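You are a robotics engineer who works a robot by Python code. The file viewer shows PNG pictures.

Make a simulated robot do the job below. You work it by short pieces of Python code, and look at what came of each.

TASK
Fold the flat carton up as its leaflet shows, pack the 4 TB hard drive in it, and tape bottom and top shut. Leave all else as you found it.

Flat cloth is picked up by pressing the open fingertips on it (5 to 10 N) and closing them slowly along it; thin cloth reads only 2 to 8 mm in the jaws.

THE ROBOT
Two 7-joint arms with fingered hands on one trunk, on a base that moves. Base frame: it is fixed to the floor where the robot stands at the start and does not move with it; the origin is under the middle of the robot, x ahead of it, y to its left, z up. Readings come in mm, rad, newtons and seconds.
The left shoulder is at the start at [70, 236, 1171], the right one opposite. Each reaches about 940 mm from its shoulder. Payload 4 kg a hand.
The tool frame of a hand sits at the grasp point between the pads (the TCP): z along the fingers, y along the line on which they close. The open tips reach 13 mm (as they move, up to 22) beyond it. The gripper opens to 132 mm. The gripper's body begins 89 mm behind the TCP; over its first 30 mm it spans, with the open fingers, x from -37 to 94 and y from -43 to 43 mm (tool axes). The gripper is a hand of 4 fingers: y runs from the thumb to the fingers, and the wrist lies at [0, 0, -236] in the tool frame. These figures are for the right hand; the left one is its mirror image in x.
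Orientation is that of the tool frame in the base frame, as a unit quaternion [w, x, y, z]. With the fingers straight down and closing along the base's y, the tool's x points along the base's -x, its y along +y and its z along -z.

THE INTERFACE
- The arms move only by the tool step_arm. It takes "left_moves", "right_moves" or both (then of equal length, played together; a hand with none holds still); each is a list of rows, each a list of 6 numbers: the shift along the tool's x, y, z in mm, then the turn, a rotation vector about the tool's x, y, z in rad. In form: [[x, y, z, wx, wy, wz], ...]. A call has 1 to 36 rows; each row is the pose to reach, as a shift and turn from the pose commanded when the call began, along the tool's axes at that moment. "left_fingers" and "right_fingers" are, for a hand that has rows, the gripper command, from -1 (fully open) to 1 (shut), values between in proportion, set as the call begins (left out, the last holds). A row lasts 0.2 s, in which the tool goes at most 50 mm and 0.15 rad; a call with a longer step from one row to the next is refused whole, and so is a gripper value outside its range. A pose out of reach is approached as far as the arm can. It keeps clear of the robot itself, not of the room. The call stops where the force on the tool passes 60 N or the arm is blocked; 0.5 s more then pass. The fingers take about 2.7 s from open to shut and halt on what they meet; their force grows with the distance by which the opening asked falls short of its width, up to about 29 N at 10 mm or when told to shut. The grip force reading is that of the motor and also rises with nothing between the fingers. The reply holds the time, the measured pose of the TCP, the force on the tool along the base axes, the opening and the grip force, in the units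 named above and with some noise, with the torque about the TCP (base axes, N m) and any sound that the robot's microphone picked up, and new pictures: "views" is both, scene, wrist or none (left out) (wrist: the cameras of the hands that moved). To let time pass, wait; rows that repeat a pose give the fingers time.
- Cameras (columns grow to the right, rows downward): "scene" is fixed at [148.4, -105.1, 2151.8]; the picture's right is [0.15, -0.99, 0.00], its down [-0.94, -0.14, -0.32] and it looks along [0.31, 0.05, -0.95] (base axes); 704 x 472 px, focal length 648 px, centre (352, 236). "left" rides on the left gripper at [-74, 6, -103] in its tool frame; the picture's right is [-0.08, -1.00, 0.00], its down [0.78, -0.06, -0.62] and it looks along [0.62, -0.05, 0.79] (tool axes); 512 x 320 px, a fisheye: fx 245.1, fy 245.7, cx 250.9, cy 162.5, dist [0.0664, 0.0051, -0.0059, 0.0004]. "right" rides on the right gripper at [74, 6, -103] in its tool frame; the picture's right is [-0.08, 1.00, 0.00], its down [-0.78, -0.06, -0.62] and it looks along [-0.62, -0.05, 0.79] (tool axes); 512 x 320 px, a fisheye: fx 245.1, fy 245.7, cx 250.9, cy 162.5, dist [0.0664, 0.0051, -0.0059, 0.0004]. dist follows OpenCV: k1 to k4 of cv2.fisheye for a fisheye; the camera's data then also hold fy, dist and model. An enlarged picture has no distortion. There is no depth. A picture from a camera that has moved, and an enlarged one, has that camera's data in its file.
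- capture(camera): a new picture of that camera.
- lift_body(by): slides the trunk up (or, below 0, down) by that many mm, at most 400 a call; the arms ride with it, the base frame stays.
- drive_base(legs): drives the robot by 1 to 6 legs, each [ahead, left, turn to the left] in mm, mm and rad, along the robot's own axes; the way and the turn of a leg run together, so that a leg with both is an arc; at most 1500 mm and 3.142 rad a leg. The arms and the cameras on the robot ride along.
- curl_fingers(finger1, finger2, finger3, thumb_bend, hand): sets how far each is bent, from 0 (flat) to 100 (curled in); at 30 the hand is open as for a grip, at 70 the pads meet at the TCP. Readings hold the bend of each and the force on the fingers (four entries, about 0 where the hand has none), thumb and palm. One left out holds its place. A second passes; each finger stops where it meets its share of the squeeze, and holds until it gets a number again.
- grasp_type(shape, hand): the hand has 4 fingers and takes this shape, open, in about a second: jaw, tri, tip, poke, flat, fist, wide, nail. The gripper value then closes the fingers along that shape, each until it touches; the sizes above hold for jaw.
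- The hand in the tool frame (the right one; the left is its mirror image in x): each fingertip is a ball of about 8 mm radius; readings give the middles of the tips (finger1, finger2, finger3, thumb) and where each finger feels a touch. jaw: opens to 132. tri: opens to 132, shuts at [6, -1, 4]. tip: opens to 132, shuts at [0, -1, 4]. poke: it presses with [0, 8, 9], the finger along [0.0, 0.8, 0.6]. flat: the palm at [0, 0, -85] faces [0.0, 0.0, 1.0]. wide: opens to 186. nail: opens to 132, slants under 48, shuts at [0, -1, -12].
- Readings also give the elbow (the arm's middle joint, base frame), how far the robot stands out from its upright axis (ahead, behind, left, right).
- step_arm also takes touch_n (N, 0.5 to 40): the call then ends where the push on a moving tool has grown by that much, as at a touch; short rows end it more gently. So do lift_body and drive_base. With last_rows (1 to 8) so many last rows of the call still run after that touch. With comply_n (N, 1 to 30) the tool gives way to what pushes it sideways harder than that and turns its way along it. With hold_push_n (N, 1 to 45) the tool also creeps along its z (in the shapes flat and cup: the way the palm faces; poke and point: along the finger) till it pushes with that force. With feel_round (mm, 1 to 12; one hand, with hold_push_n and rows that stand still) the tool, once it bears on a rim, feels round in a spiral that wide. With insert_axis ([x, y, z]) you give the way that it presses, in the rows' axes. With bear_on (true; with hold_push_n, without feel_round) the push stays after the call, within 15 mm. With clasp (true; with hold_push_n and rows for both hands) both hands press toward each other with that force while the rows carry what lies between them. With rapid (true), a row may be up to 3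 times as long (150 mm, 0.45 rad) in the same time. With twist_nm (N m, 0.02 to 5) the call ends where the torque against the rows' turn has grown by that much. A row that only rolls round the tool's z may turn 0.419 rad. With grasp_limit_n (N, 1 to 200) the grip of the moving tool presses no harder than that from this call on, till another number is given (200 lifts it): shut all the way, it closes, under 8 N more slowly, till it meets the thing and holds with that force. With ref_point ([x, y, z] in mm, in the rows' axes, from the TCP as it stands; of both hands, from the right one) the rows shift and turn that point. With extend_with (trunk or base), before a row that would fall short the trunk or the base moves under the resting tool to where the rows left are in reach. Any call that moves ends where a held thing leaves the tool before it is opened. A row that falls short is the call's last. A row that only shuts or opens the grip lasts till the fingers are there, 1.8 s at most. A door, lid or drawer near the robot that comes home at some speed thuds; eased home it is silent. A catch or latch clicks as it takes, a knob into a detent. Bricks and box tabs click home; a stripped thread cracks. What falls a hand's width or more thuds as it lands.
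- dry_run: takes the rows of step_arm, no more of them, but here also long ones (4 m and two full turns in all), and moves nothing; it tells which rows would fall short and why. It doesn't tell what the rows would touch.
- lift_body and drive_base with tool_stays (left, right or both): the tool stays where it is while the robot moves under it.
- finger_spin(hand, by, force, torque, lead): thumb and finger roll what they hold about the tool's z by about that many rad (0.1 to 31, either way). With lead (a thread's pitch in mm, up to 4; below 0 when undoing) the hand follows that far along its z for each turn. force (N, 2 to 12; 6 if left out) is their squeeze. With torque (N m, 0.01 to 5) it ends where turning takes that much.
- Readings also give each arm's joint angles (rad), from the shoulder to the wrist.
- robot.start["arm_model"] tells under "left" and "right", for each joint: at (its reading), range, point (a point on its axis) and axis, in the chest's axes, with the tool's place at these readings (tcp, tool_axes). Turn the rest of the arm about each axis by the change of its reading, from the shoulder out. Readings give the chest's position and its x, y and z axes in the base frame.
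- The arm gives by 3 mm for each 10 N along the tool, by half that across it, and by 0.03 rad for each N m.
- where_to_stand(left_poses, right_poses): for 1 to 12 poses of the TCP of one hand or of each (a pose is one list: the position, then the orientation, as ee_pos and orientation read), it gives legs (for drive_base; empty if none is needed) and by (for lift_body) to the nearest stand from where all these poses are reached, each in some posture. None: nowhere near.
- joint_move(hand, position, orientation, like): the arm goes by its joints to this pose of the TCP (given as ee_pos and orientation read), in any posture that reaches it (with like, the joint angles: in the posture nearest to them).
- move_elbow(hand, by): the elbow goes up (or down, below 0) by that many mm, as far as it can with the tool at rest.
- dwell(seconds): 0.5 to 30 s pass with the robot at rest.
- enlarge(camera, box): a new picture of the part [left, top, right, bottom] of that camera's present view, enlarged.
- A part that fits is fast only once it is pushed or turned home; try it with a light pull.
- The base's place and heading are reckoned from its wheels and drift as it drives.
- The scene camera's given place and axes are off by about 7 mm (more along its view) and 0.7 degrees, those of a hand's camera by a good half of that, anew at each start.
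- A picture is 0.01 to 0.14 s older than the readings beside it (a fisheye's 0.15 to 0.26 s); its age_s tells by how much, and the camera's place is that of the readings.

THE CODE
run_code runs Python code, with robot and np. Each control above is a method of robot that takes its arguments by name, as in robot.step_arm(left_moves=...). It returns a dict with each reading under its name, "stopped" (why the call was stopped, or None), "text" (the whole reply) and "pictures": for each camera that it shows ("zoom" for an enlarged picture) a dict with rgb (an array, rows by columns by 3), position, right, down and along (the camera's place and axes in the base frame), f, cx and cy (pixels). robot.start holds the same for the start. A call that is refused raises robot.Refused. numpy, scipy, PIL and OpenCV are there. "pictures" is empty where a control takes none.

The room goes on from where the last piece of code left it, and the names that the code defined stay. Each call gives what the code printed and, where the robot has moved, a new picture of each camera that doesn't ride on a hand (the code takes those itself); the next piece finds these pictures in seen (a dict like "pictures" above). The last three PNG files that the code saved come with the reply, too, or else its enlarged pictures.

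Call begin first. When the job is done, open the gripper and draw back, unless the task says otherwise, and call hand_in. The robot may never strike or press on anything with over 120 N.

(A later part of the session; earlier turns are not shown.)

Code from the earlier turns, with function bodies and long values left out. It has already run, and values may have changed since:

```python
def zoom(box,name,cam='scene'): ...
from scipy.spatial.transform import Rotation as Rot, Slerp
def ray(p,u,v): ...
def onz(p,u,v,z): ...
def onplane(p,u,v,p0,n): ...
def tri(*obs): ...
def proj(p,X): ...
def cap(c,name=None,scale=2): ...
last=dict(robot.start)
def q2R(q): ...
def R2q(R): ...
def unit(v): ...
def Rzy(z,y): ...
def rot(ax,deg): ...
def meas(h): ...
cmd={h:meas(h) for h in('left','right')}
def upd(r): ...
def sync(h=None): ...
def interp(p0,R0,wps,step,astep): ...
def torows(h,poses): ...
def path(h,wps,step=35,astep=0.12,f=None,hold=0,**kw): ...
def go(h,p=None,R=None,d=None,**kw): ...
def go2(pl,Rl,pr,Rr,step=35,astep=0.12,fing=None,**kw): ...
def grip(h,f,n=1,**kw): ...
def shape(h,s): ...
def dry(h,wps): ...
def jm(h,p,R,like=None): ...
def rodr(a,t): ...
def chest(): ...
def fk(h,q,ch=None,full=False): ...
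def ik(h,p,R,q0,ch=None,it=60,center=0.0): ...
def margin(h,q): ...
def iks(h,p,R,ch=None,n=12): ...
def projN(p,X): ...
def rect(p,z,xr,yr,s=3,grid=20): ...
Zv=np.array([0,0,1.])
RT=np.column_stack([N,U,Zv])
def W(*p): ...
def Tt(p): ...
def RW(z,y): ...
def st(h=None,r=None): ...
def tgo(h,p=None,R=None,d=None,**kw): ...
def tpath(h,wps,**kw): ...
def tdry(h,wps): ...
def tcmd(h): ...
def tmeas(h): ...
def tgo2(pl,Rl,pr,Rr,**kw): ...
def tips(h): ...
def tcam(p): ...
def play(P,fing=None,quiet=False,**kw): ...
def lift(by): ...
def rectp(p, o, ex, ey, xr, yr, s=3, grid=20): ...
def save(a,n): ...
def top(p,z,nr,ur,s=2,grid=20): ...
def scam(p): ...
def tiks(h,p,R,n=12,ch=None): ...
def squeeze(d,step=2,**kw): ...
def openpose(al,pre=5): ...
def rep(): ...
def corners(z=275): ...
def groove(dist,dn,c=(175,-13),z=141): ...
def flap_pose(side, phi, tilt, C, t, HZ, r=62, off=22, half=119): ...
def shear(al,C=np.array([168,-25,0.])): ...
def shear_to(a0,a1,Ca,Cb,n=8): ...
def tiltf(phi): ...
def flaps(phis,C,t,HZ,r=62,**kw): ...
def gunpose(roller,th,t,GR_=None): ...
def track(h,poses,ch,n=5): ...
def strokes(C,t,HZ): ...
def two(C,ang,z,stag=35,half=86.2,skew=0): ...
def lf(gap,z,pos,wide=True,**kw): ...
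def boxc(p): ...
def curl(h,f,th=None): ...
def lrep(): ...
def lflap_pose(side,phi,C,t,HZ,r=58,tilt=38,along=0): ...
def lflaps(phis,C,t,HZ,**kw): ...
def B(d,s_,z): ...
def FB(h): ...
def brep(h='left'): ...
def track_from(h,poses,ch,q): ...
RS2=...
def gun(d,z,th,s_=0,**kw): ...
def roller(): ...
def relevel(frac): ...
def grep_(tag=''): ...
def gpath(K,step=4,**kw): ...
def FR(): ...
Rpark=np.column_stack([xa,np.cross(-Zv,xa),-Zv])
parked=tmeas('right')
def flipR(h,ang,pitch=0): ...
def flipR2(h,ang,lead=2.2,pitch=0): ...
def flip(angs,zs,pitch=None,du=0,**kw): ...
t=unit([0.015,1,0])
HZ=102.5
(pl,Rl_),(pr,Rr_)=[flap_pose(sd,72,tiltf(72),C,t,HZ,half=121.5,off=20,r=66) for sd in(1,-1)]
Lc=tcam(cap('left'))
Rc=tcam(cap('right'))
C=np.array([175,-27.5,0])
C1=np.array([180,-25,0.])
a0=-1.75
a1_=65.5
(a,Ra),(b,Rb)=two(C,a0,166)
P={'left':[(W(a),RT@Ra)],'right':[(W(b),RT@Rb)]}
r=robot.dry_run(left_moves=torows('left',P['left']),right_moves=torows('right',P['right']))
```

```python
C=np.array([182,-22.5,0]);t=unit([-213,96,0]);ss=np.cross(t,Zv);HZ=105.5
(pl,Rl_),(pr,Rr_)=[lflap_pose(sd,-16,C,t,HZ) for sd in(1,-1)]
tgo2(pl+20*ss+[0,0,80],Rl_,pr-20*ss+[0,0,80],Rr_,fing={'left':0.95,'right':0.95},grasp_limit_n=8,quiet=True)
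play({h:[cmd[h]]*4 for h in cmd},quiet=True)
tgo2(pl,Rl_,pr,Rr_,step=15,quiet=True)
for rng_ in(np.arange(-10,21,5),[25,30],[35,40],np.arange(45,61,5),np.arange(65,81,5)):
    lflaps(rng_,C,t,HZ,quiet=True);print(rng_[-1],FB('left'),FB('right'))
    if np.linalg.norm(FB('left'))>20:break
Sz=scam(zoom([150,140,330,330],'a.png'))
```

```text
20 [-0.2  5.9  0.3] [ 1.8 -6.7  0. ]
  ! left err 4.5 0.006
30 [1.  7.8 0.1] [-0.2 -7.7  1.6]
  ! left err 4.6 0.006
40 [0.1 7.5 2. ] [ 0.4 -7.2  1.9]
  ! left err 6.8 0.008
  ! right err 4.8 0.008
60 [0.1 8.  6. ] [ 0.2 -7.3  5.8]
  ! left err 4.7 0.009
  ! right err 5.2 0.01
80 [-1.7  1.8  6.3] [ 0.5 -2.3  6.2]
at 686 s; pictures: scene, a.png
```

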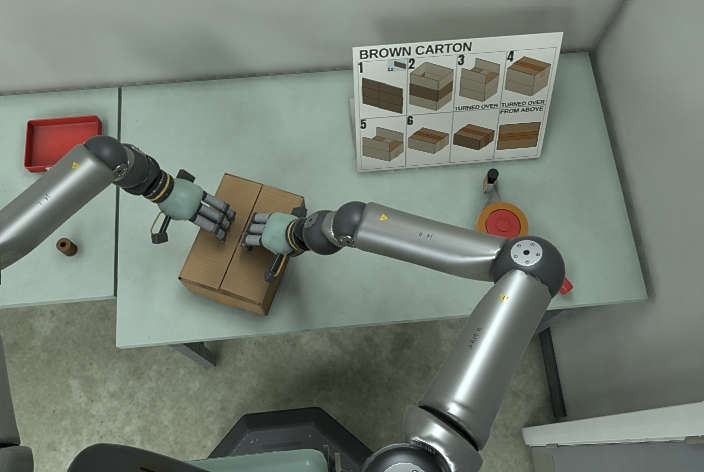

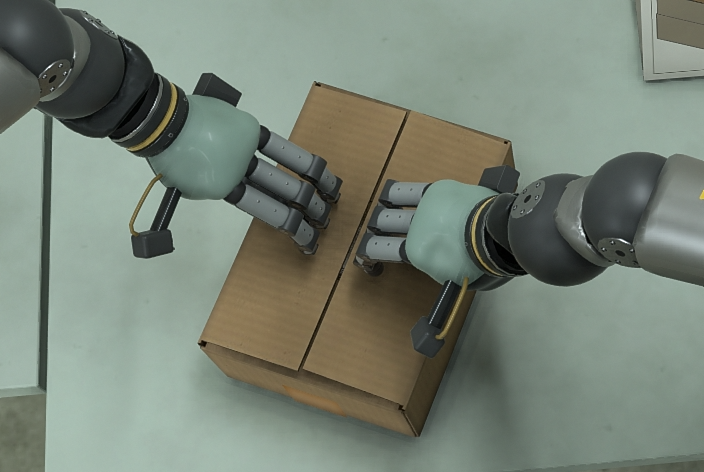

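```python
for i in range(8):
    tgo2(tcmd('left')[0]+[0,0,-2],None,tcmd('right')[0]+[0,0,-2],None,quiet=True)
    print(tips('left')[3],tips('right')[3],last['left_finger forces'][4],last['right_finger forces'][4])
    if min(last['left_finger forces'][4],last['right_finger forces'][4])>10:break
upd(robot.dwell(seconds=10))
S=scam(cap('scene'));save(top(S,106,(0,360),(-200,160),s=2.5),'b.png')
lflaps(np.arange(80,40,-7),C,t,HZ,quiet=True)
tgo2(tcmd('left')[0]+50*ss+[0,0,90],None,tcmd('right')[0]-70*ss+[0,0,90],None,quiet=True)
pk,Rk=parked
tgo('right',[170,-450,200],Rzy(-Zv,[-0.2,1,0]),f=-1,grasp_limit_n=200,quiet=True)
tgo('right',pk+[0,0,70],Rpark)
Rp2=tcam(cap('right','c.png'))
save(top(Rp2,61,(90,350),(-680,-460),s=3),'a.png')
```

```text
! right err 6.2 0.014
[200.8  19.8 117.5] [166.7 -63.4 118.4] 6.1 5.8
  ! left err 4.8 0.006
  ! right err 5.3 0.015
[201.   18.3 115.6] [166.6 -62.6 114.3] 7.0 5.7
  ! left err 6.2 0.006
  ! right err 7.3 0.015
[201.3  19.3 115.9] [166.3 -61.5 115.3] 10.1 8.1
  ! left err 7.8 0.007
  ! right err 6.9 0.015
[200.5  19.7 115.8] [165.9 -62.1 113.3] 14.3 12.7
  ! right err 4.0 0.01
right p [ 182.6 -568.   100.8] z [ 0.01 -0.   -1.  ] y [-0.52  0.86 -0.  ] F [ 1. -0.  1.] T [ 0.    0.05 -0.01] gap 132.0 gf 0.0 ff [0.0, 0.0, 0.0, 0.0, 0.0, 0.1] q [ 1.63  0.99 -2.13  1.09 -1.12  0.26 -0.38]
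at 706 s; pictures: scene, b.png, c.png, a.png
```

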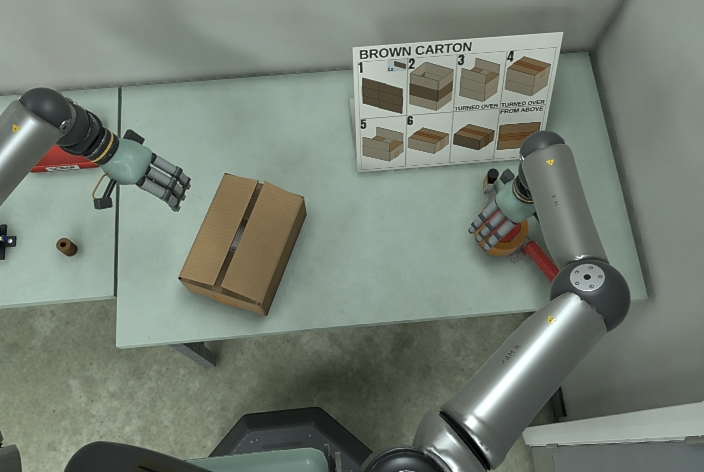

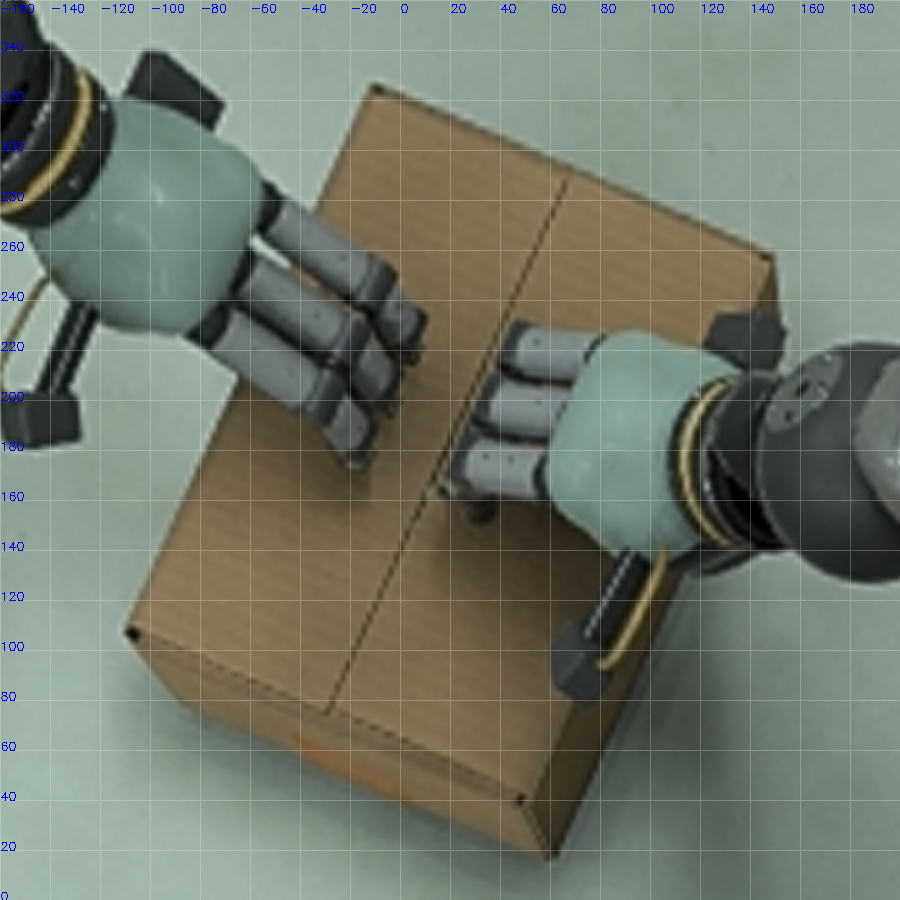

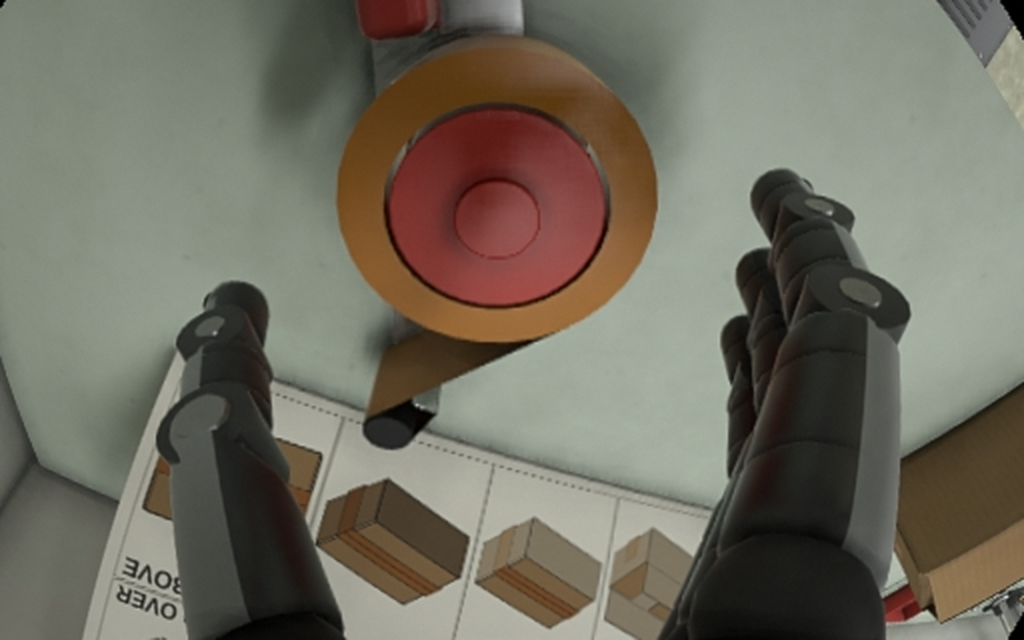

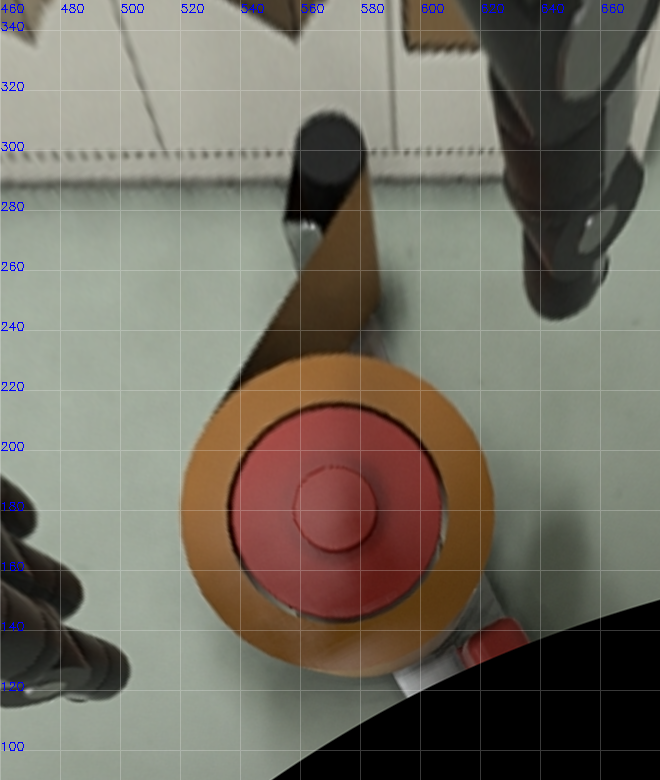

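```python
tgo('right',[177.5,-569.5,31],Rpark,step=6,touch_n=4)
grip('right',1,n=6,grasp_limit_n=200)
print(last['right_touch'])
tgo('right',d=[0,0,30],step=5,quiet=True)
Rb6=tcam(cap('right','b.png'))
tgo('right',[170,-540,220],Rpark,step=20)
C=np.array([182.5,-20,0]);t=unit([-213.5,96.5,0]);ss=np.cross(t,Zv);RS=Rzy(-Zv,-ss)
pR,RR=gunpose(np.array([190,-260,200.]),88,t)
wps=[([150,-450,290],Rzy([0.1,0.5,-1],[0.5,1,0])),(pR,RR)]
r=tdry('right',wps)
```

```text
right p [ 181.  -568.4   29.4] z [ 0.01  0.   -1.  ] y [-0.52  0.86 -0.  ] F [-0.5  0.4 -0.3] T [-0.02 -0.03 -0.03] gap 132.0 gf 0.0 ff [0.1, 0.0, 0.0, 0.0, 0.0, 0.0] q [ 1.45  0.91 -2.11  0.95 -0.98  0.29 -0.38]
right p [ 180.9 -568.8   29.4] z [ 0.  0. -1.] y [-0.52  0.86  0.  ] F [ 1.2 -1.4 -0.8] T [0.02 0.03 0.04] gap 94.7 gf 29.4 ff [10.2, 11.1, 10.4, 0.0, 32.7, 0.0] q [ 1.45  0.91 -2.11  0.95 -0.98  0.29 -0.38]
[[21.0, 49.6, 6.3], [0.5, 53.7, 5.3], [-21.9, 48.7, 5.5], [0.3, -52.7, 3.0]]
right p [ 172.3 -542.   219.5] z [ 0.01  0.01 -1.  ] y [-0.52  0.86  0.  ] F [-0.1 -0.1 -4.1] T [ 0.04 -0.03 -0.01] gap 94.4 gf 29.5 ff [10.4, 11.5, 11.0, 0.0, 32.1, 0.0] q [ 1.89  1.08 -2.06  1.3  -1.4   0.2  -0.32]
every row is in reach
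right fingertips at the last pose, as now bent (base frame): [[708.0, -77.0, 1126.0], [713.0, -78.0, 1103.0], [710.0, -77.0, 1080.0], [599.0, -58.0, 1098.0]]
at 716 s; pictures: scene, b.png
```

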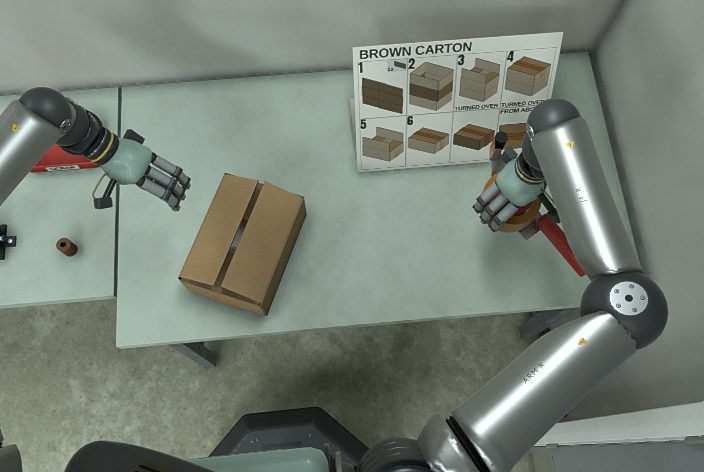

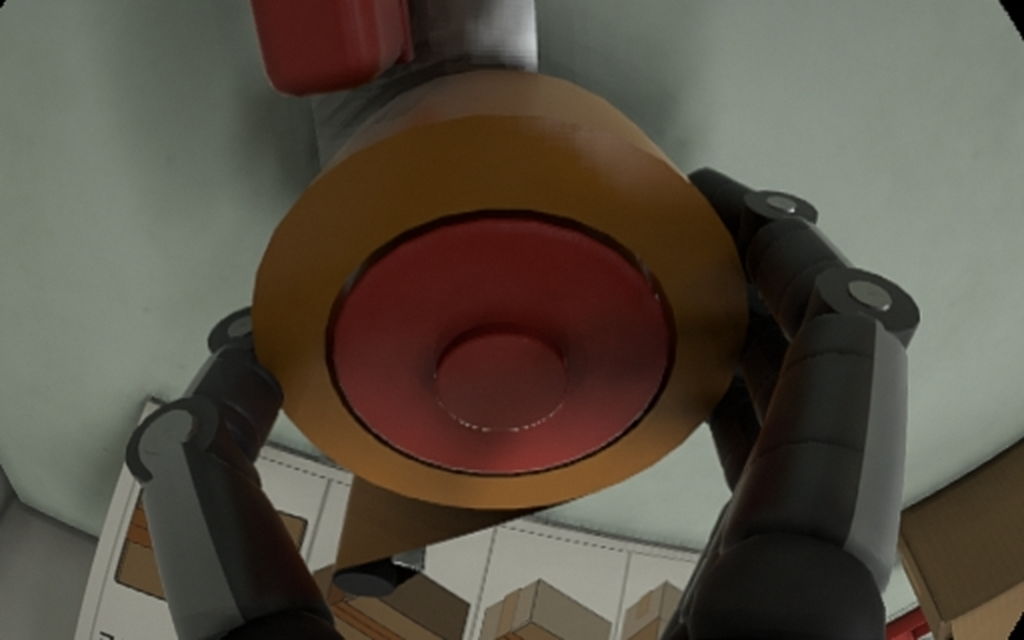

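```python
tpath('right',wps,step=25,astep=0.09,quiet=True)
lift(-30)
GR=np.array([-100,-63,-6.5])
tgo('left',B(100,0,245),RS,f=0.25,grasp_limit_n=200,hold=3,quiet=True)
Lc=tcam(cap('left'))
save(top(Lc,105.5,(-20,380),(-220,180),s=2.5),'a.png')
K=[(-165,170,88),(-150,62,88),(-131,62,88),(-131,116,88),(-20,116,88)]
r=tdry('right',[gunpose(B(d,0,z),th,t) for d,z,th in K])
K=[(-150,62,88),(-131,116,88),(-20,116,88),(50,116,86),(108,114,40),(132,44,40),(132,44,52),(180,50,48)]
print(track_from('right',[gunpose(B(d,0,z),th,t) for d,z,th in K],chest(),np.array(last['right_joint angles'])))
```

```text
! right err 4.1 0.004
chest [-376.  -25.  501.]
every row is in reach
right fingertips at the last pose, as now bent (base frame): [[662.0, 153.0, 1042.0], [667.0, 152.0, 1019.0], [664.0, 153.0, 996.0], [553.0, 172.0, 1015.0]]
(0.36, array([[ 0.92,  0.38, -0.86,  0.61, -0.72,  0.85,  1.93],
       [ 0.78,  0.44, -0.56,  0.95, -0.86,  0.56,  1.94],
       [ 0.41,  0.47, -0.39,  1.51, -0.78,  0.3 ,  2.05],
       [ 0.23,  0.48, -0.38,  1.77, -0.7 ,  0.19,  2.05],
       [ 0.02,  0.6 , -0.64,  2.15, -0.35, -0.01,  1.22],
       [-0.02,  0.6 , -0.78,  2.01, -0.23,  0.12,  1.08],
       [ 0.02,  0.61, -0.74,  1.99, -0.27,  0.13,  1.34],
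       [-0.04,  0.62, -0.85,  2.09, -0.16,  0.06,  1.19]]))
at 727 s; pictures: scene, a.png
```

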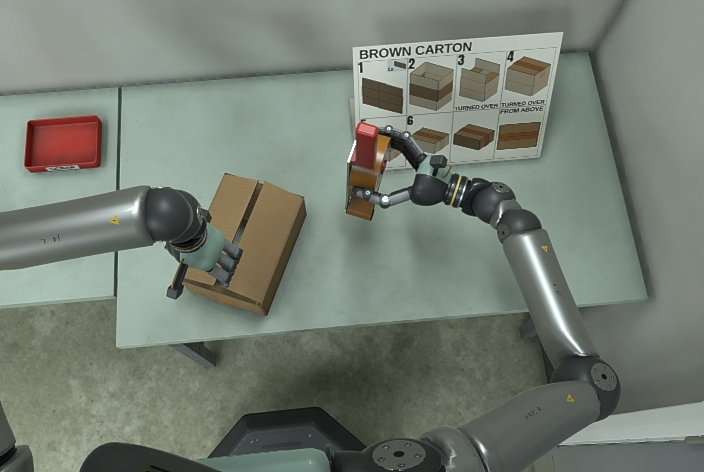

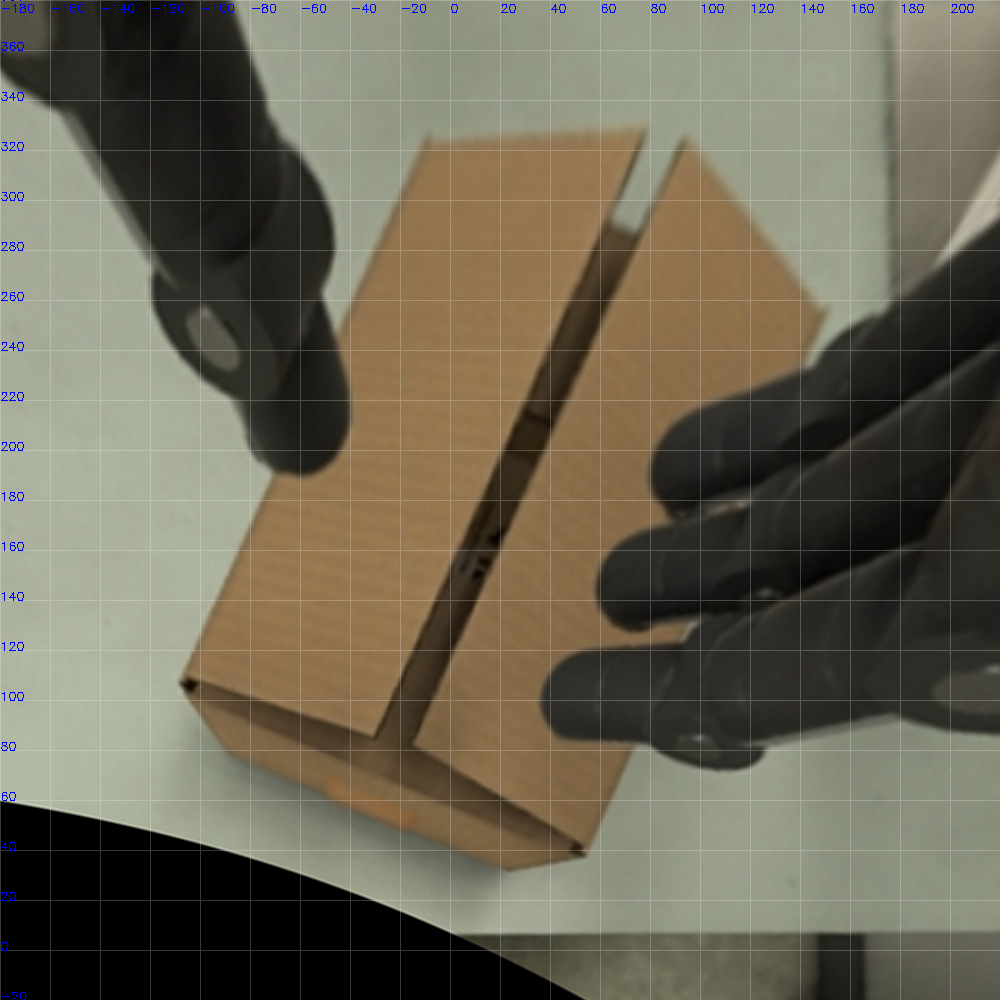

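```python
C=np.array([181.5,-22,0]);t=unit([-219,98,0]);ss=np.cross(t,Zv);RS=Rzy(-Zv,-ss);DZ=-85
RS3=Rot.from_rotvec(Rot.from_matrix(RS2@Rzy(-Zv,RS2[:,1]).T).as_rotvec()*0.35).as_matrix()@RS
tgo('left',B(22,0,245+DZ),RS3,quiet=True)
tgo('left',B(22,0,204+DZ),RS3,step=4,quiet=True);brep()
play({'left':[cmd['left']]*12},hold_push_n=16,bear_on=True,quiet=True);brep()
gun(-165,260+DZ,88,s_=-100,quiet=True);gun(-150,212+DZ,88)
print(roller())
Lc=tcam(cap('left','c.png'))
u,v=proj(Lc,B(-135,0,205+DZ));Lz=tcam(zoom([int(u-50),int(min(v,270)-50),int(u+50),int(min(v,270)+50)],'b.png','left'))
```

```text
left tips [[44.0, -34.0, 116.0], [22.0, -33.0, 117.0], [-1.0, -34.0, 116.0], [21.0, 31.0, 118.0]] F(t,s,z) [1.  0.6 7.3] [1.4, 0.9, 1.0, 0.0, 2.9, 0.0]
left tips [[45.0, -35.0, 115.0], [22.0, -35.0, 114.0], [-2.0, -35.0, 115.0], [22.0, 32.0, 116.0]] F(t,s,z) [ 1.6 -1.  16.4] [3.2, 3.9, 0.4, 0.0, 8.4, 0.0]
right p [ 376.2 -103.   229.4] z [0.41 0.91 0.  ] y [ 0.91 -0.41  0.04] F [ 0.1 -0.2 -4.4] T [ 0.02 -0.04 -0.02] gap 93.9 gf 29.0 ff [10.4, 11.0, 12.4, 0.0, 31.9, 0.0] q [ 0.91  0.56 -0.98  0.99 -0.43  0.74  2.31]
(array([-151.6,   -0.6,  127.1]), 87.8)
at 737 s; pictures: scene, c.png, b.png
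```

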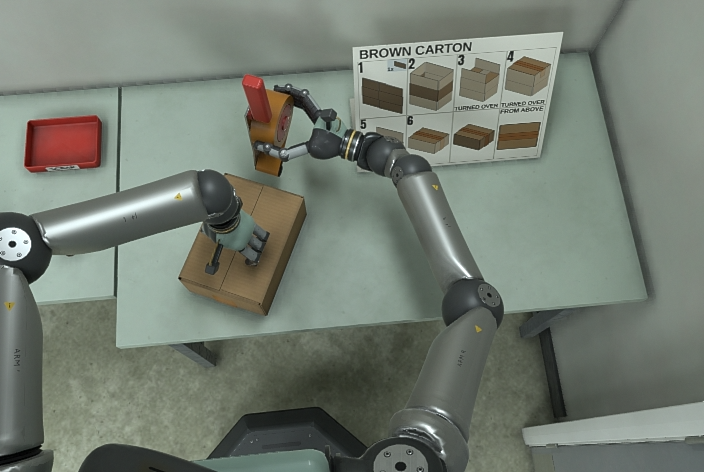

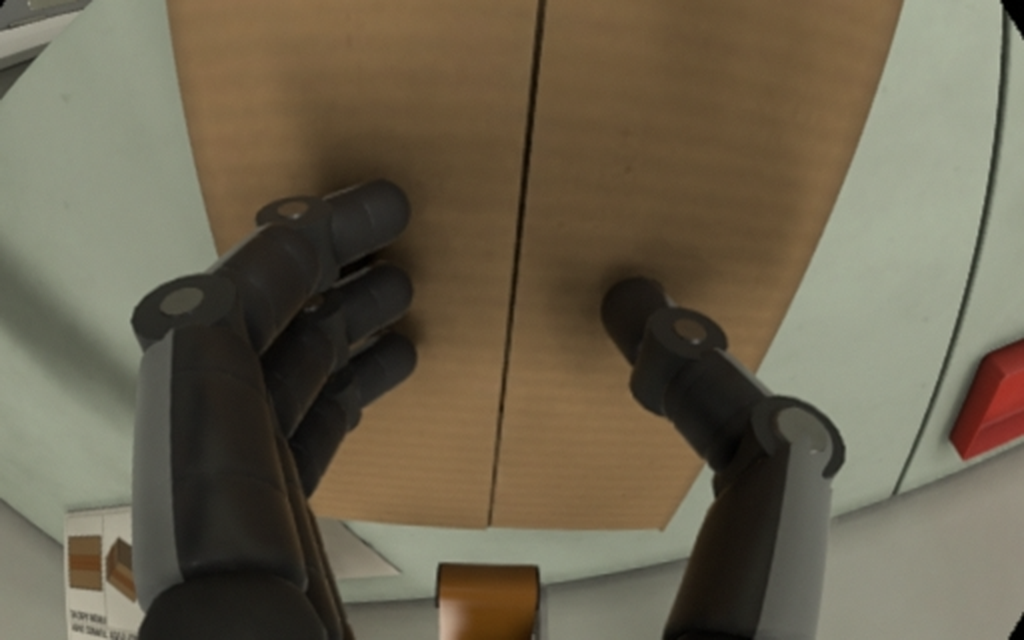

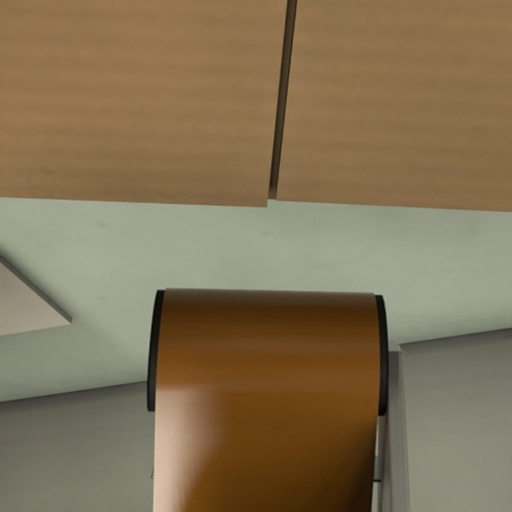

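```python
e1=boxc(onplane(Lz,165,289,B(-151,0,0),t));e2=boxc(onplane(Lz,375,293,B(-151,0,0),t));se=boxc(onz(Lz,272,202,107));s2=boxc(onz(Lz,291,0,107))
print(e1,e2,se,s2)
so=float(se[1]-((e1[1]+e2[1])/2+0.6));print('offset',so)
so=float(np.clip(so,-4,4))
gun(-150,64,88,s_=so,step=15,quiet=True)
upd(robot.dwell(seconds=1));T0=RT.T@last['right_wrist_torque'];grep_()
dcs=-141.
while dcs<-126:
    gun(dcs,64,88,s_=so,step=1.5,quiet=True);grep_(dcs)
    if FR()[0]<-4.5:break
    dcs+=2.5 if FR()[0]>-1.5 else 1.2
for z in(72,86,101):
    gun(dcs,z,88,s_=so,step=3,quiet=True);grep_()
    dcs+=float(np.clip((FR()[0]+5.3)*0.4,-1,1))
Rz=tcam(zoom([140,215,260,320],'c.png','right'))
```

```text
[-151.   -22.   111.7] [-151.    27.   110.8] [-119.     0.9  107. ] [-50.3   0.4 107. ]
offset -2.2
 roller [-150.2   -1.5   64.2] 87.9 F(t,s,z) [-0.3  0.8  0.1] T(t,s,z) [0. 0. 0.] | left F [ 2.3 -0.4 15.2] [3.1, 6.2, 0.1, 0.1, 6.5, 0.0]
-141.0 roller [-141.9   -1.3   64. ] 87.9 F(t,s,z) [-0.3  0.1  0. ] T(t,s,z) [-0.   -0.02 -0.03] | left F [ 1.4 -0.5 14.2] [2.3, 4.7, 1.7, 0.0, 6.1, 0.0]
-138.5 roller [-139.1   -1.4   63.4] 87.9 F(t,s,z) [0.1 0.5 0.4] T(t,s,z) [-0.02 -0.01 -0.02] | left F [ 1.9 -0.6 14.5] [5.5, 1.8, 0.1, 0.0, 7.9, 0.1]
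-136.0 roller [-137.    -2.6   64.6] 87.9 F(t,s,z) [ 0.2 -0.1  0.4] T(t,s,z) [ 0.05  0.03 -0.03] | left F [ 1.4 -0.6 16.8] [5.5, 1.0, 0.1, 0.0, 9.6, 0.0]
-133.5 roller [-133.6   -1.    63.8] 87.9 F(t,s,z) [ 0.6 -0.8 -0.8] T(t,s,z) [-0.01 -0.05 -0.01] | left F [ 1.4 -0.2 14.9] [7.2, 0.9, 0.0, 0.1, 6.9, 0.1]
-131.0 roller [-133.1   -1.7   64.9] 87.5 F(t,s,z) [-3.5 -0.2  0.6] T(t,s,z) [ 0.02 -0.29  0.01] | left F [ 1.6 -1.4 15.6] [4.8, 2.9, 0.5, 0.0, 7.8, 0.1]
  >> heard: rip
-129.8 roller [-132.7   -1.9   63.5] 87.2 F(t,s,z) [-4.5 -0.6  0.2] T(t,s,z) [ 0.01 -0.43  0.04] | left F [ 1.9 -0.5 16.2] [4.5, 3.2, 0.8, 0.1, 7.2, 0.0]
-128.60000000000002 roller [-132.5   -1.9   63.5] 87.1 F(t,s,z) [-4.5 -0.2  0.5] T(t,s,z) [-0.02 -0.45  0.06] | left F [ 2.4 -1.4 14.6] [4.5, 3.2, 0.7, 0.0, 7.3, 0.0]
 roller [-132.4   -1.4   70.8] 87.0 F(t,s,z) [-4.7  0.2 -0.7] T(t,s,z) [ 0.   -0.43  0.03] | left F [ 2.5  0.1 15.9] [1.4, 5.2, 3.9, 0.0, 5.3, 0.0]
  >> heard: rip
 roller [-132.7   -1.6   85.1] 87.0 F(t,s,z) [-3.3  0.4  0.4] T(t,s,z) [-0.02 -0.46  0.03] | left F [ 2.4 -0.3 16.7] [4.6, 2.4, 2.9, 0.1, 6.2, 0.0]
  >> heard: rip
 roller [-132.    -2.9  100.4] 86.7 F(t,s,z) [-5.2  0.6 -0.4] T(t,s,z) [-0.04 -0.59  0.04] | left F [ 2.5 -0.3 16.8] [3.9, 1.9, 2.3, 0.0, 8.1, 0.0]
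at 749 s; pictures: scene, c.png
```

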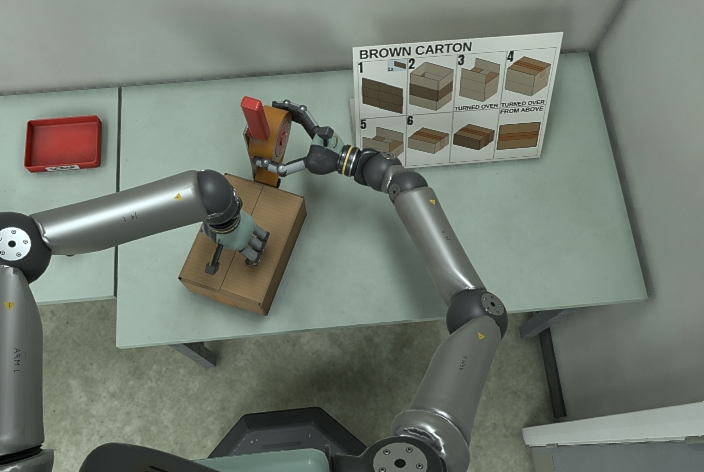

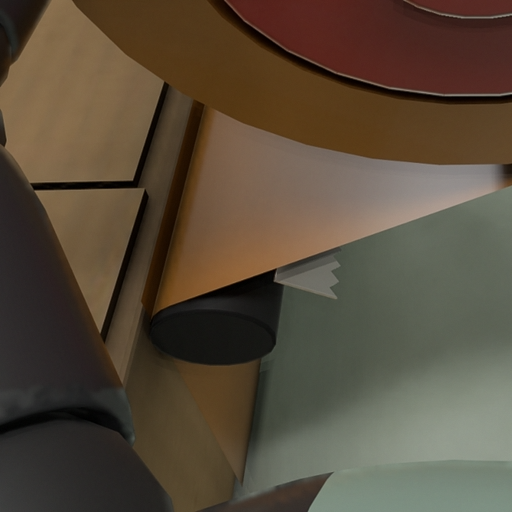

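```python
print(dcs)
rad=12.
for ang in(15,35,55,75,90):
    a=np.radians(ang)
    gun(dcs+12-rad*np.cos(a)-1.5*np.sin(a),106+rad*np.sin(a),88,s_=so,step=2,quiet=True);grep_((ang,round(rad,1)))
    F=FR();fn=-F[0]*np.cos(a)+F[2]*np.sin(a)
    rad+=float(np.clip((fn-5.5)*0.35,-1,1))
zc=106+rad
for d in(-106,-92,-75):
    gun(d,zc,88,s_=so,step=4,quiet=True);grep_(round(zc,1))
    zc+=float(np.clip((FR()[2]-7)*0.4,-1.2,1.2))
Lc=tcam(cap('left','c.png'))
Rb=tcam(cap('right','b.png'))
```

```text
-127.51474128905166
(15, 12.0) roller [-131.9   -3.   107.5] 86.6 F(t,s,z) [-6.   0.9  0. ] T(t,s,z) [-0.04 -0.6   0.04] | left F [ 2.  -0.7 16.3] [2.3, 6.1, 0.7, 0.1, 6.9, 0.0]
  >> heard: rip
(35, 12.1) roller [-129.2   -0.5  113.9] 87.1 F(t,s,z) [-4.1 -0.6  2.9] T(t,s,z) [ 0.03 -0.32  0.02] | left F [ 0.9 -0.2 15.4] [3.7, 4.9, 0.8, 0.0, 5.2, 0.0]
(55, 11.9) roller [-126.1   -0.   118.1] 87.4 F(t,s,z) [-4.1 -0.2  5.7] T(t,s,z) [-0.01 -0.24  0.02] | left F [ 1.9 -0.2 16.4] [7.1, 1.0, 0.6, 0.0, 8.1, 0.0]
  ! right err 4.1 0.02
(75, 12.5) roller [-125.2   -1.2  119.6] 86.9 F(t,s,z) [-5.5 -0.1  3.5] T(t,s,z) [ 0.01 -0.51  0.01] | left F [ 1.  -1.1 15.2] [3.4, 5.6, 0.0, 0.0, 6.2, 0.1]
  ! right err 6.1 0.017
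(90, 12.2) roller [-120.9   -1.2  123. ] 87.2 F(t,s,z) [-4.   0.1  7.1] T(t,s,z) [ 0.04 -0.1   0.02] | left F [ 0.5 -0.7 14.3] [0.8, 6.7, 0.0, 0.1, 7.7, 0.1]
  ! right err 4.5 0.009
118.8 roller [-104.6   -1.2  123.4] 88.3 F(t,s,z) [-0.3 -0.   5.6] T(t,s,z) [-0.01  0.25 -0.04] | left F [-0.3 -1.6 17.5] [7.1, 1.3, 0.5, 0.1, 8.8, 0.0]
  ! right err 4.0 0.011
  >> heard: rip
118.2 roller [-91.1  -0.5 122.6] 88.5 F(t,s,z) [-0.5 -0.   9. ] T(t,s,z) [ 0.04  0.39 -0.03] | left F [ 1.1 -0.9 15.3] [4.5, 0.1, 2.8, 0.0, 7.2, 0.0]
  >> heard: rip
119.0 roller [-75.8  -2.1 122.4] 88.3 F(t,s,z) [0.1 0.6 7.5] T(t,s,z) [ 0.01  0.29 -0.02] | left F [ 0.8 -1.4 15.3] [4.3, 0.6, 3.1, 0.1, 7.2, 0.1]
at 757 s; pictures: scene, c.png, b.png
```

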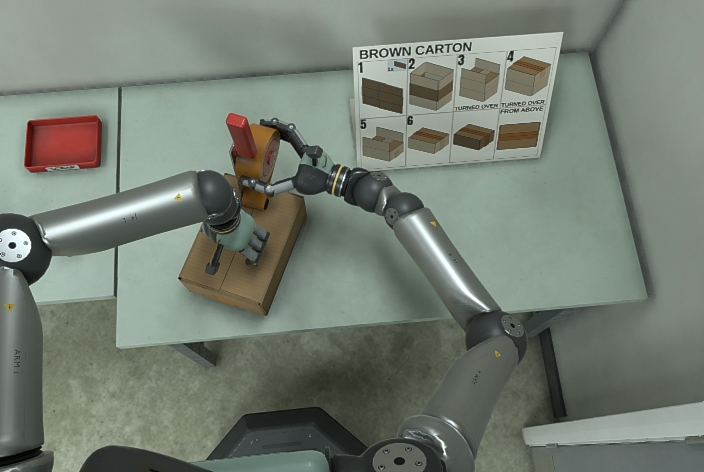

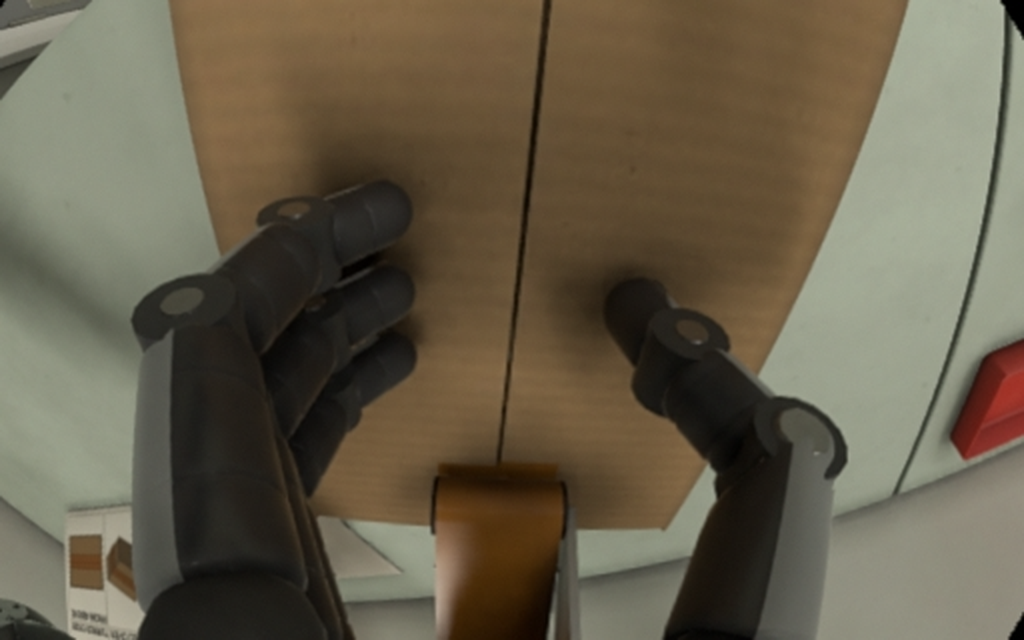

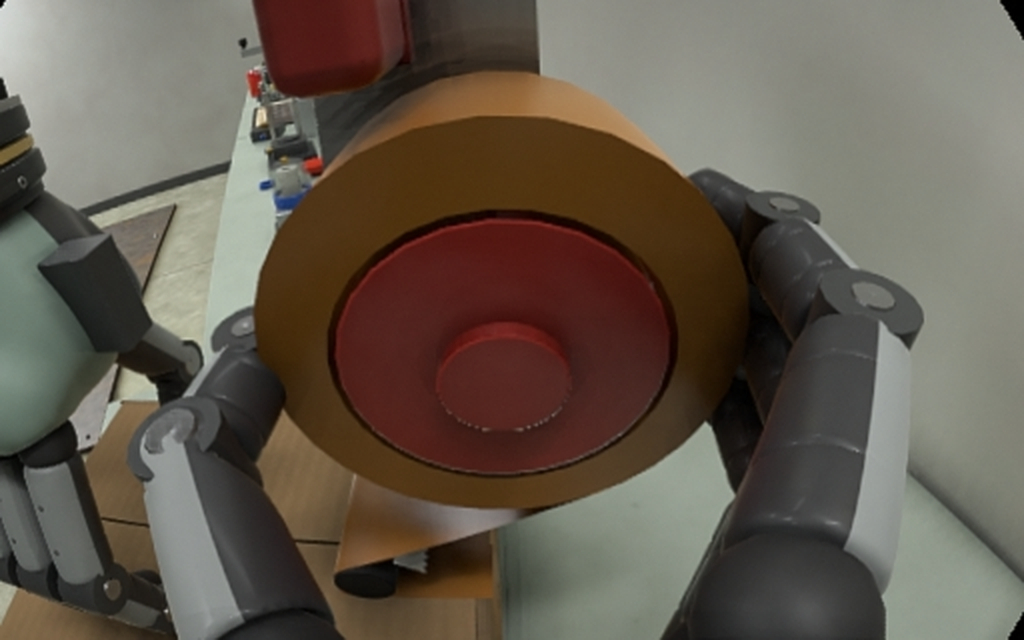

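```python
sync('left')
tgo('left',B(20,0,230+DZ),RS3,step=5,quiet=True)
tgo('left',B(85,0,230+DZ),RS3,step=15,quiet=True)
tgo('left',B(85,0,204+DZ),RS3,step=4,quiet=True)
play({'left':[cmd['left']]*12},hold_push_n=13,bear_on=True,quiet=True);brep()
for d in(-45,-12):
    gun(d,zc,88,s_=so,step=4,quiet=True);grep_(round(zc,1))
    zc+=float(np.clip((FR()[2]-7)*0.4,-1.2,1.2))
sync('left')
R2=Rzy(-Zv*0.66-0.75*ss,-ss)
tpath('left',[(B(88,0,240+DZ),RS3),(B(100,110,270+DZ),RS3)],step=15,quiet=True)
tgo('left',B(10,64,245+DZ),R2,f=0.95,step=20,hold=2,grasp_limit_n=8,quiet=True)
tgo('left',B(10,64,212+DZ),R2,step=4,quiet=True)
ax=[float(x) for x in R2.T@(-Zv)]
play({'left':[cmd['left']]*12},hold_push_n=13,bear_on=True,insert_axis=ax,quiet=True)
brep()
gpath([(45,so,zc,86)]);grep_()
Sz=scam(zoom([160,200,300,340],'b.png'))
im=rectp(Sz,C+107*Zv,-ss,-t,(-120,120),(-160,0),s=4,grid=20);save(im,'a.png')
```

```text
! left err 8.5 0.008
  ! left err 7.5 0.008
  ! left err 4.7 0.006
left tips [[108.0, -29.0, 115.0], [85.0, -28.0, 115.0], [62.0, -28.0, 115.0], [85.0, 39.0, 116.0]] F(t,s,z) [ 1.8  1.1 13.6] [1.3, 0.9, 2.6, 0.0, 8.1, 0.0]
  ! right err 4.2 0.009
  >> heard: rip
119.2 roller [-44.8  -0.8 123.7] 88.4 F(t,s,z) [-0.9 -0.5  7.8] T(t,s,z) [ 0.    0.28 -0.01] | left F [ 1.5 -0.7 13.6] [1.6, 1.2, 2.2, 0.0, 9.1, 0.0]
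  >> heard: rip, rip
119.5 roller [-10.5   0.  123.3] 88.5 F(t,s,z) [-0.3  0.7  6.5] T(t,s,z) [ 0.01  0.31 -0.08] | left F [ 1.2 -0.  12.4] [0.4, 2.4, 2.4, 0.0, 6.7, 0.1]
  ! left err 6.0 0.008
  ! left err 5.9 0.005
  ! left err 4.2 0.007
left tips [[33.0, 52.0, 129.0], [10.0, 53.0, 130.0], [-12.0, 52.0, 130.0], [10.0, 68.0, 115.0]] F(t,s,z) [ 2.9 -0.1 17. ] [0.0, 0.1, 0.1, 0.1, 16.9, 0.0]
  >> heard: rip, rip, rip
 roller [ 46.7  -1.6 123.4] 86.6 F(t,s,z) [-0.7  0.4  7.2] T(t,s,z) [-0.02  0.28  0.01] | left F [ 3.1  0.7 12.2] [0.1, 0.0, 0.0, 0.1, 12.3, 0.0]
at 784 s; pictures: scene, b.png, a.png
```

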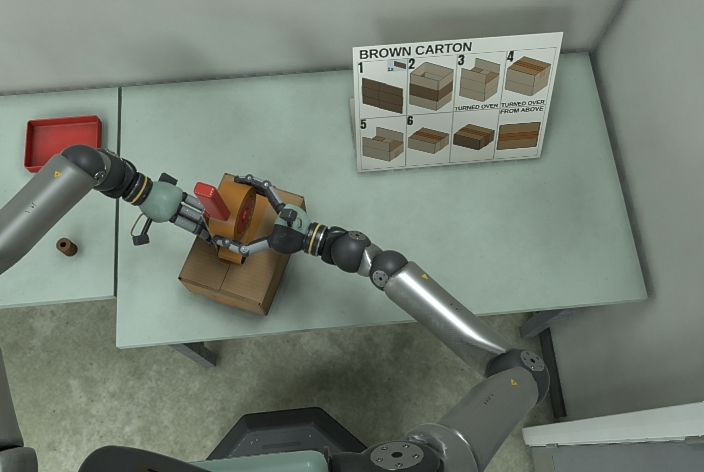

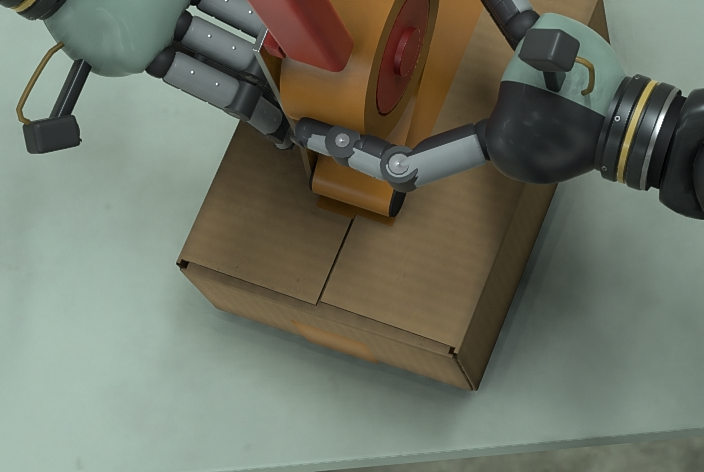

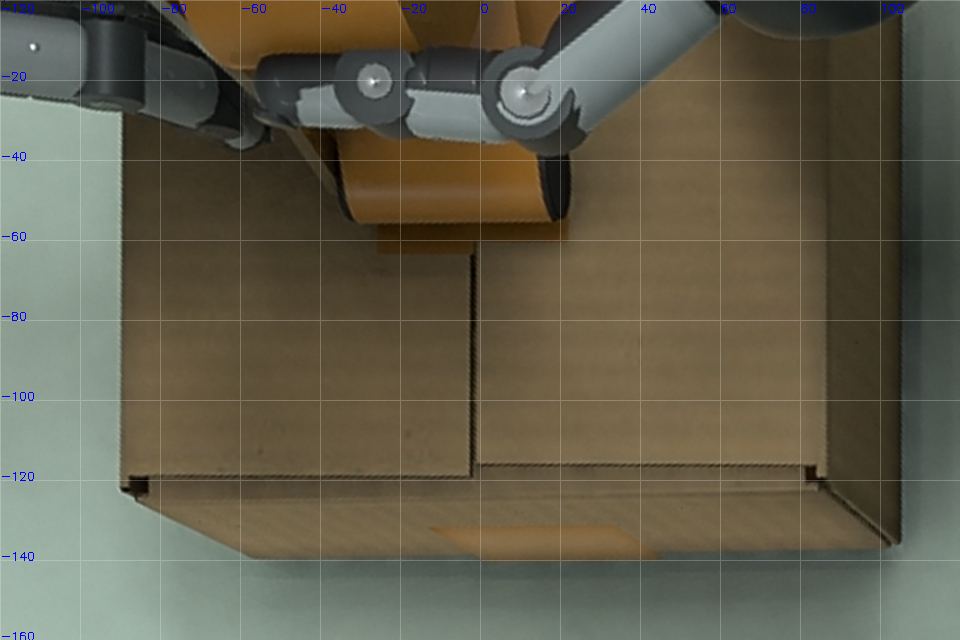

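```python
for d,th,dz in((60,78,-0.4),(72,68,-0.4),(84,58,-0.8),(96,48,-0.8),(108,40,-0.5),(116,40,0)):
    zc+=dz
    gpath([(d,so,zc,th)],step=4);grep_(round(zc,1))
    zc+=float(np.clip((FR()[2]-6)*0.35,-1.2,1.2))
rad=11.5;cz=zc-11.5
for ang in(5,25,45,65,85):
    a=np.radians(ang)
    gpath([(121+rad*np.sin(a),so,cz+rad*np.cos(a),40)],step=2);grep_((ang,round(rad,1)))
    F=FR();fn=F[0]*np.sin(a)+F[2]*np.cos(a)
    rad+=float(np.clip((fn-4.8)*0.4,-1.2,1.2))
dc=121+rad
for z in(93,80,65):
    gpath([(dc,so+0.7,z,40)],step=3);grep_(round(dc,1))
    dc+=float(np.clip((FR()[0]-4.8)*0.4,-1.2,1.2))
Rz=tcam(zoom([140,215,260,320],'c.png','right'))
```

```text
118.9 roller [ 61.   -0.1 121.9] 78.2 F(t,s,z) [-1.4  0.5  8. ] T(t,s,z) [0.01 0.24 0.  ] | left F [ 2.4  0.1 12.7] [0.1, 0.1, 0.0, 0.0, 13.3, 0.0]
  >> heard: rip
119.2 roller [ 72.8  -0.9 120.7] 68.3 F(t,s,z) [-0.9  0.1  6.6] T(t,s,z) [-0.07 -0.01 -0.02] | left F [ 3.3  1.3 13.6] [0.0, 0.1, 0.0, 0.0, 13.7, 0.1]
118.7 roller [ 83.7  -1.8 120.1] 57.8 F(t,s,z) [-0.5 -0.   5.1] T(t,s,z) [-0.06 -0.15 -0.01] | left F [ 3.2  0.3 13.8] [0.0, 0.0, 0.0, 0.0, 13.9, 0.0]
  >> heard: rip
117.5 roller [ 95.6  -1.1 119.6] 47.6 F(t,s,z) [-0.4  0.7  6.2] T(t,s,z) [-0.08 -0.24  0.01] | left F [ 2.8  0.4 13.2] [0.0, 0.1, 0.0, 0.1, 14.2, 0.1]
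  >> heard: rip
117.1 roller [107.9   0.3 119.1] 39.4 F(t,s,z) [-0.4  0.2  7.2] T(t,s,z) [ 0.01 -0.35 -0.06] | left F [ 0.7  0.2 11.7] [0.0, 0.0, 0.0, 0.1, 11.5, 0.0]
117.5 roller [114.4  -0.2 120. ] 39.4 F(t,s,z) [-0.9  0.8  5.6] T(t,s,z) [-0.05 -0.35 -0.03] | left F [ 1.7  1.1 12.7] [0.1, 0.0, 0.1, 0.0, 12.6, 0.0]
(5, 11.5) roller [120.9  -0.9 120.7] 39.6 F(t,s,z) [-0.5 -0.8  3.7] T(t,s,z) [-0.06 -0.24  0.03] | left F [ 2.6  1.1 11.9] [0.0, 0.1, 0.0, 0.2, 12.9, 0.0]
(25, 11.0) roller [127.2   0.1 118.6] 39.6 F(t,s,z) [ 0.7 -0.8  6.6] T(t,s,z) [-0.04 -0.18 -0.03] | left F [ 0.4  0.3 11.7] [0.0, 0.1, 0.0, 0.1, 12.7, 0.0]
(45, 11.6) roller [131.9  -0.4 113.3] 40.4 F(t,s,z) [2.3 0.4 3.1] T(t,s,z) [ 0.    0.17 -0.01] | left F [ 1.6  1.2 13.7] [0.0, 0.0, 0.1, 0.0, 13.5, 0.1]
(65, 11.2) roller [134.2  -0.5 112.6] 40.2 F(t,s,z) [ 3.1 -1.2  5.8] T(t,s,z) [-0.03  0.01  0.02] | left F [ 0.9  1.1 12.6] [0.0, 0.0, 0.1, 0.0, 13.2, 0.0]
  >> heard: rip
(85, 11.4) roller [137.6  -0.9 106.1] 41.1 F(t,s,z) [5.2 0.4 2.8] T(t,s,z) [-0.    0.56 -0.03] | left F [ 0.1 -0.2 14. ] [0.0, 0.0, 0.0, 0.0, 13.8, 0.0]
  ! right err 4.0 0.021
132.7 roller [138.5  -0.6  90.7] 41.2 F(t,s,z) [ 4.2 -0.6 -0.1] T(t,s,z) [-0.02  0.56 -0.05] | left F [-0.3 -1.1 13.1] [0.0, 0.0, 0.0, 0.0, 13.7, 0.1]
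  ! right err 4.7 0.019
  >> heard: rip
132.4 roller [138.5   0.2  78.2] 41.0 F(t,s,z) [4.  0.2 0.2] T(t,s,z) [-0.02  0.39  0.  ] | left F [ 1.3 -0.3 13.6] [0.1, 0.0, 0.0, 0.0, 13.7, 0.0]
  ! right err 4.3 0.021
  >> heard: rip
132.1 roller [138.4  -1.6  63. ] 41.1 F(t,s,z) [ 3.9 -0.1  1.4] T(t,s,z) [ 0.02  0.44 -0.05] | left F [ 1.5  0.5 13.5] [0.1, 0.0, 0.0, 0.1, 14.0, 0.0]
at 804 s; pictures: scene, c.png
```

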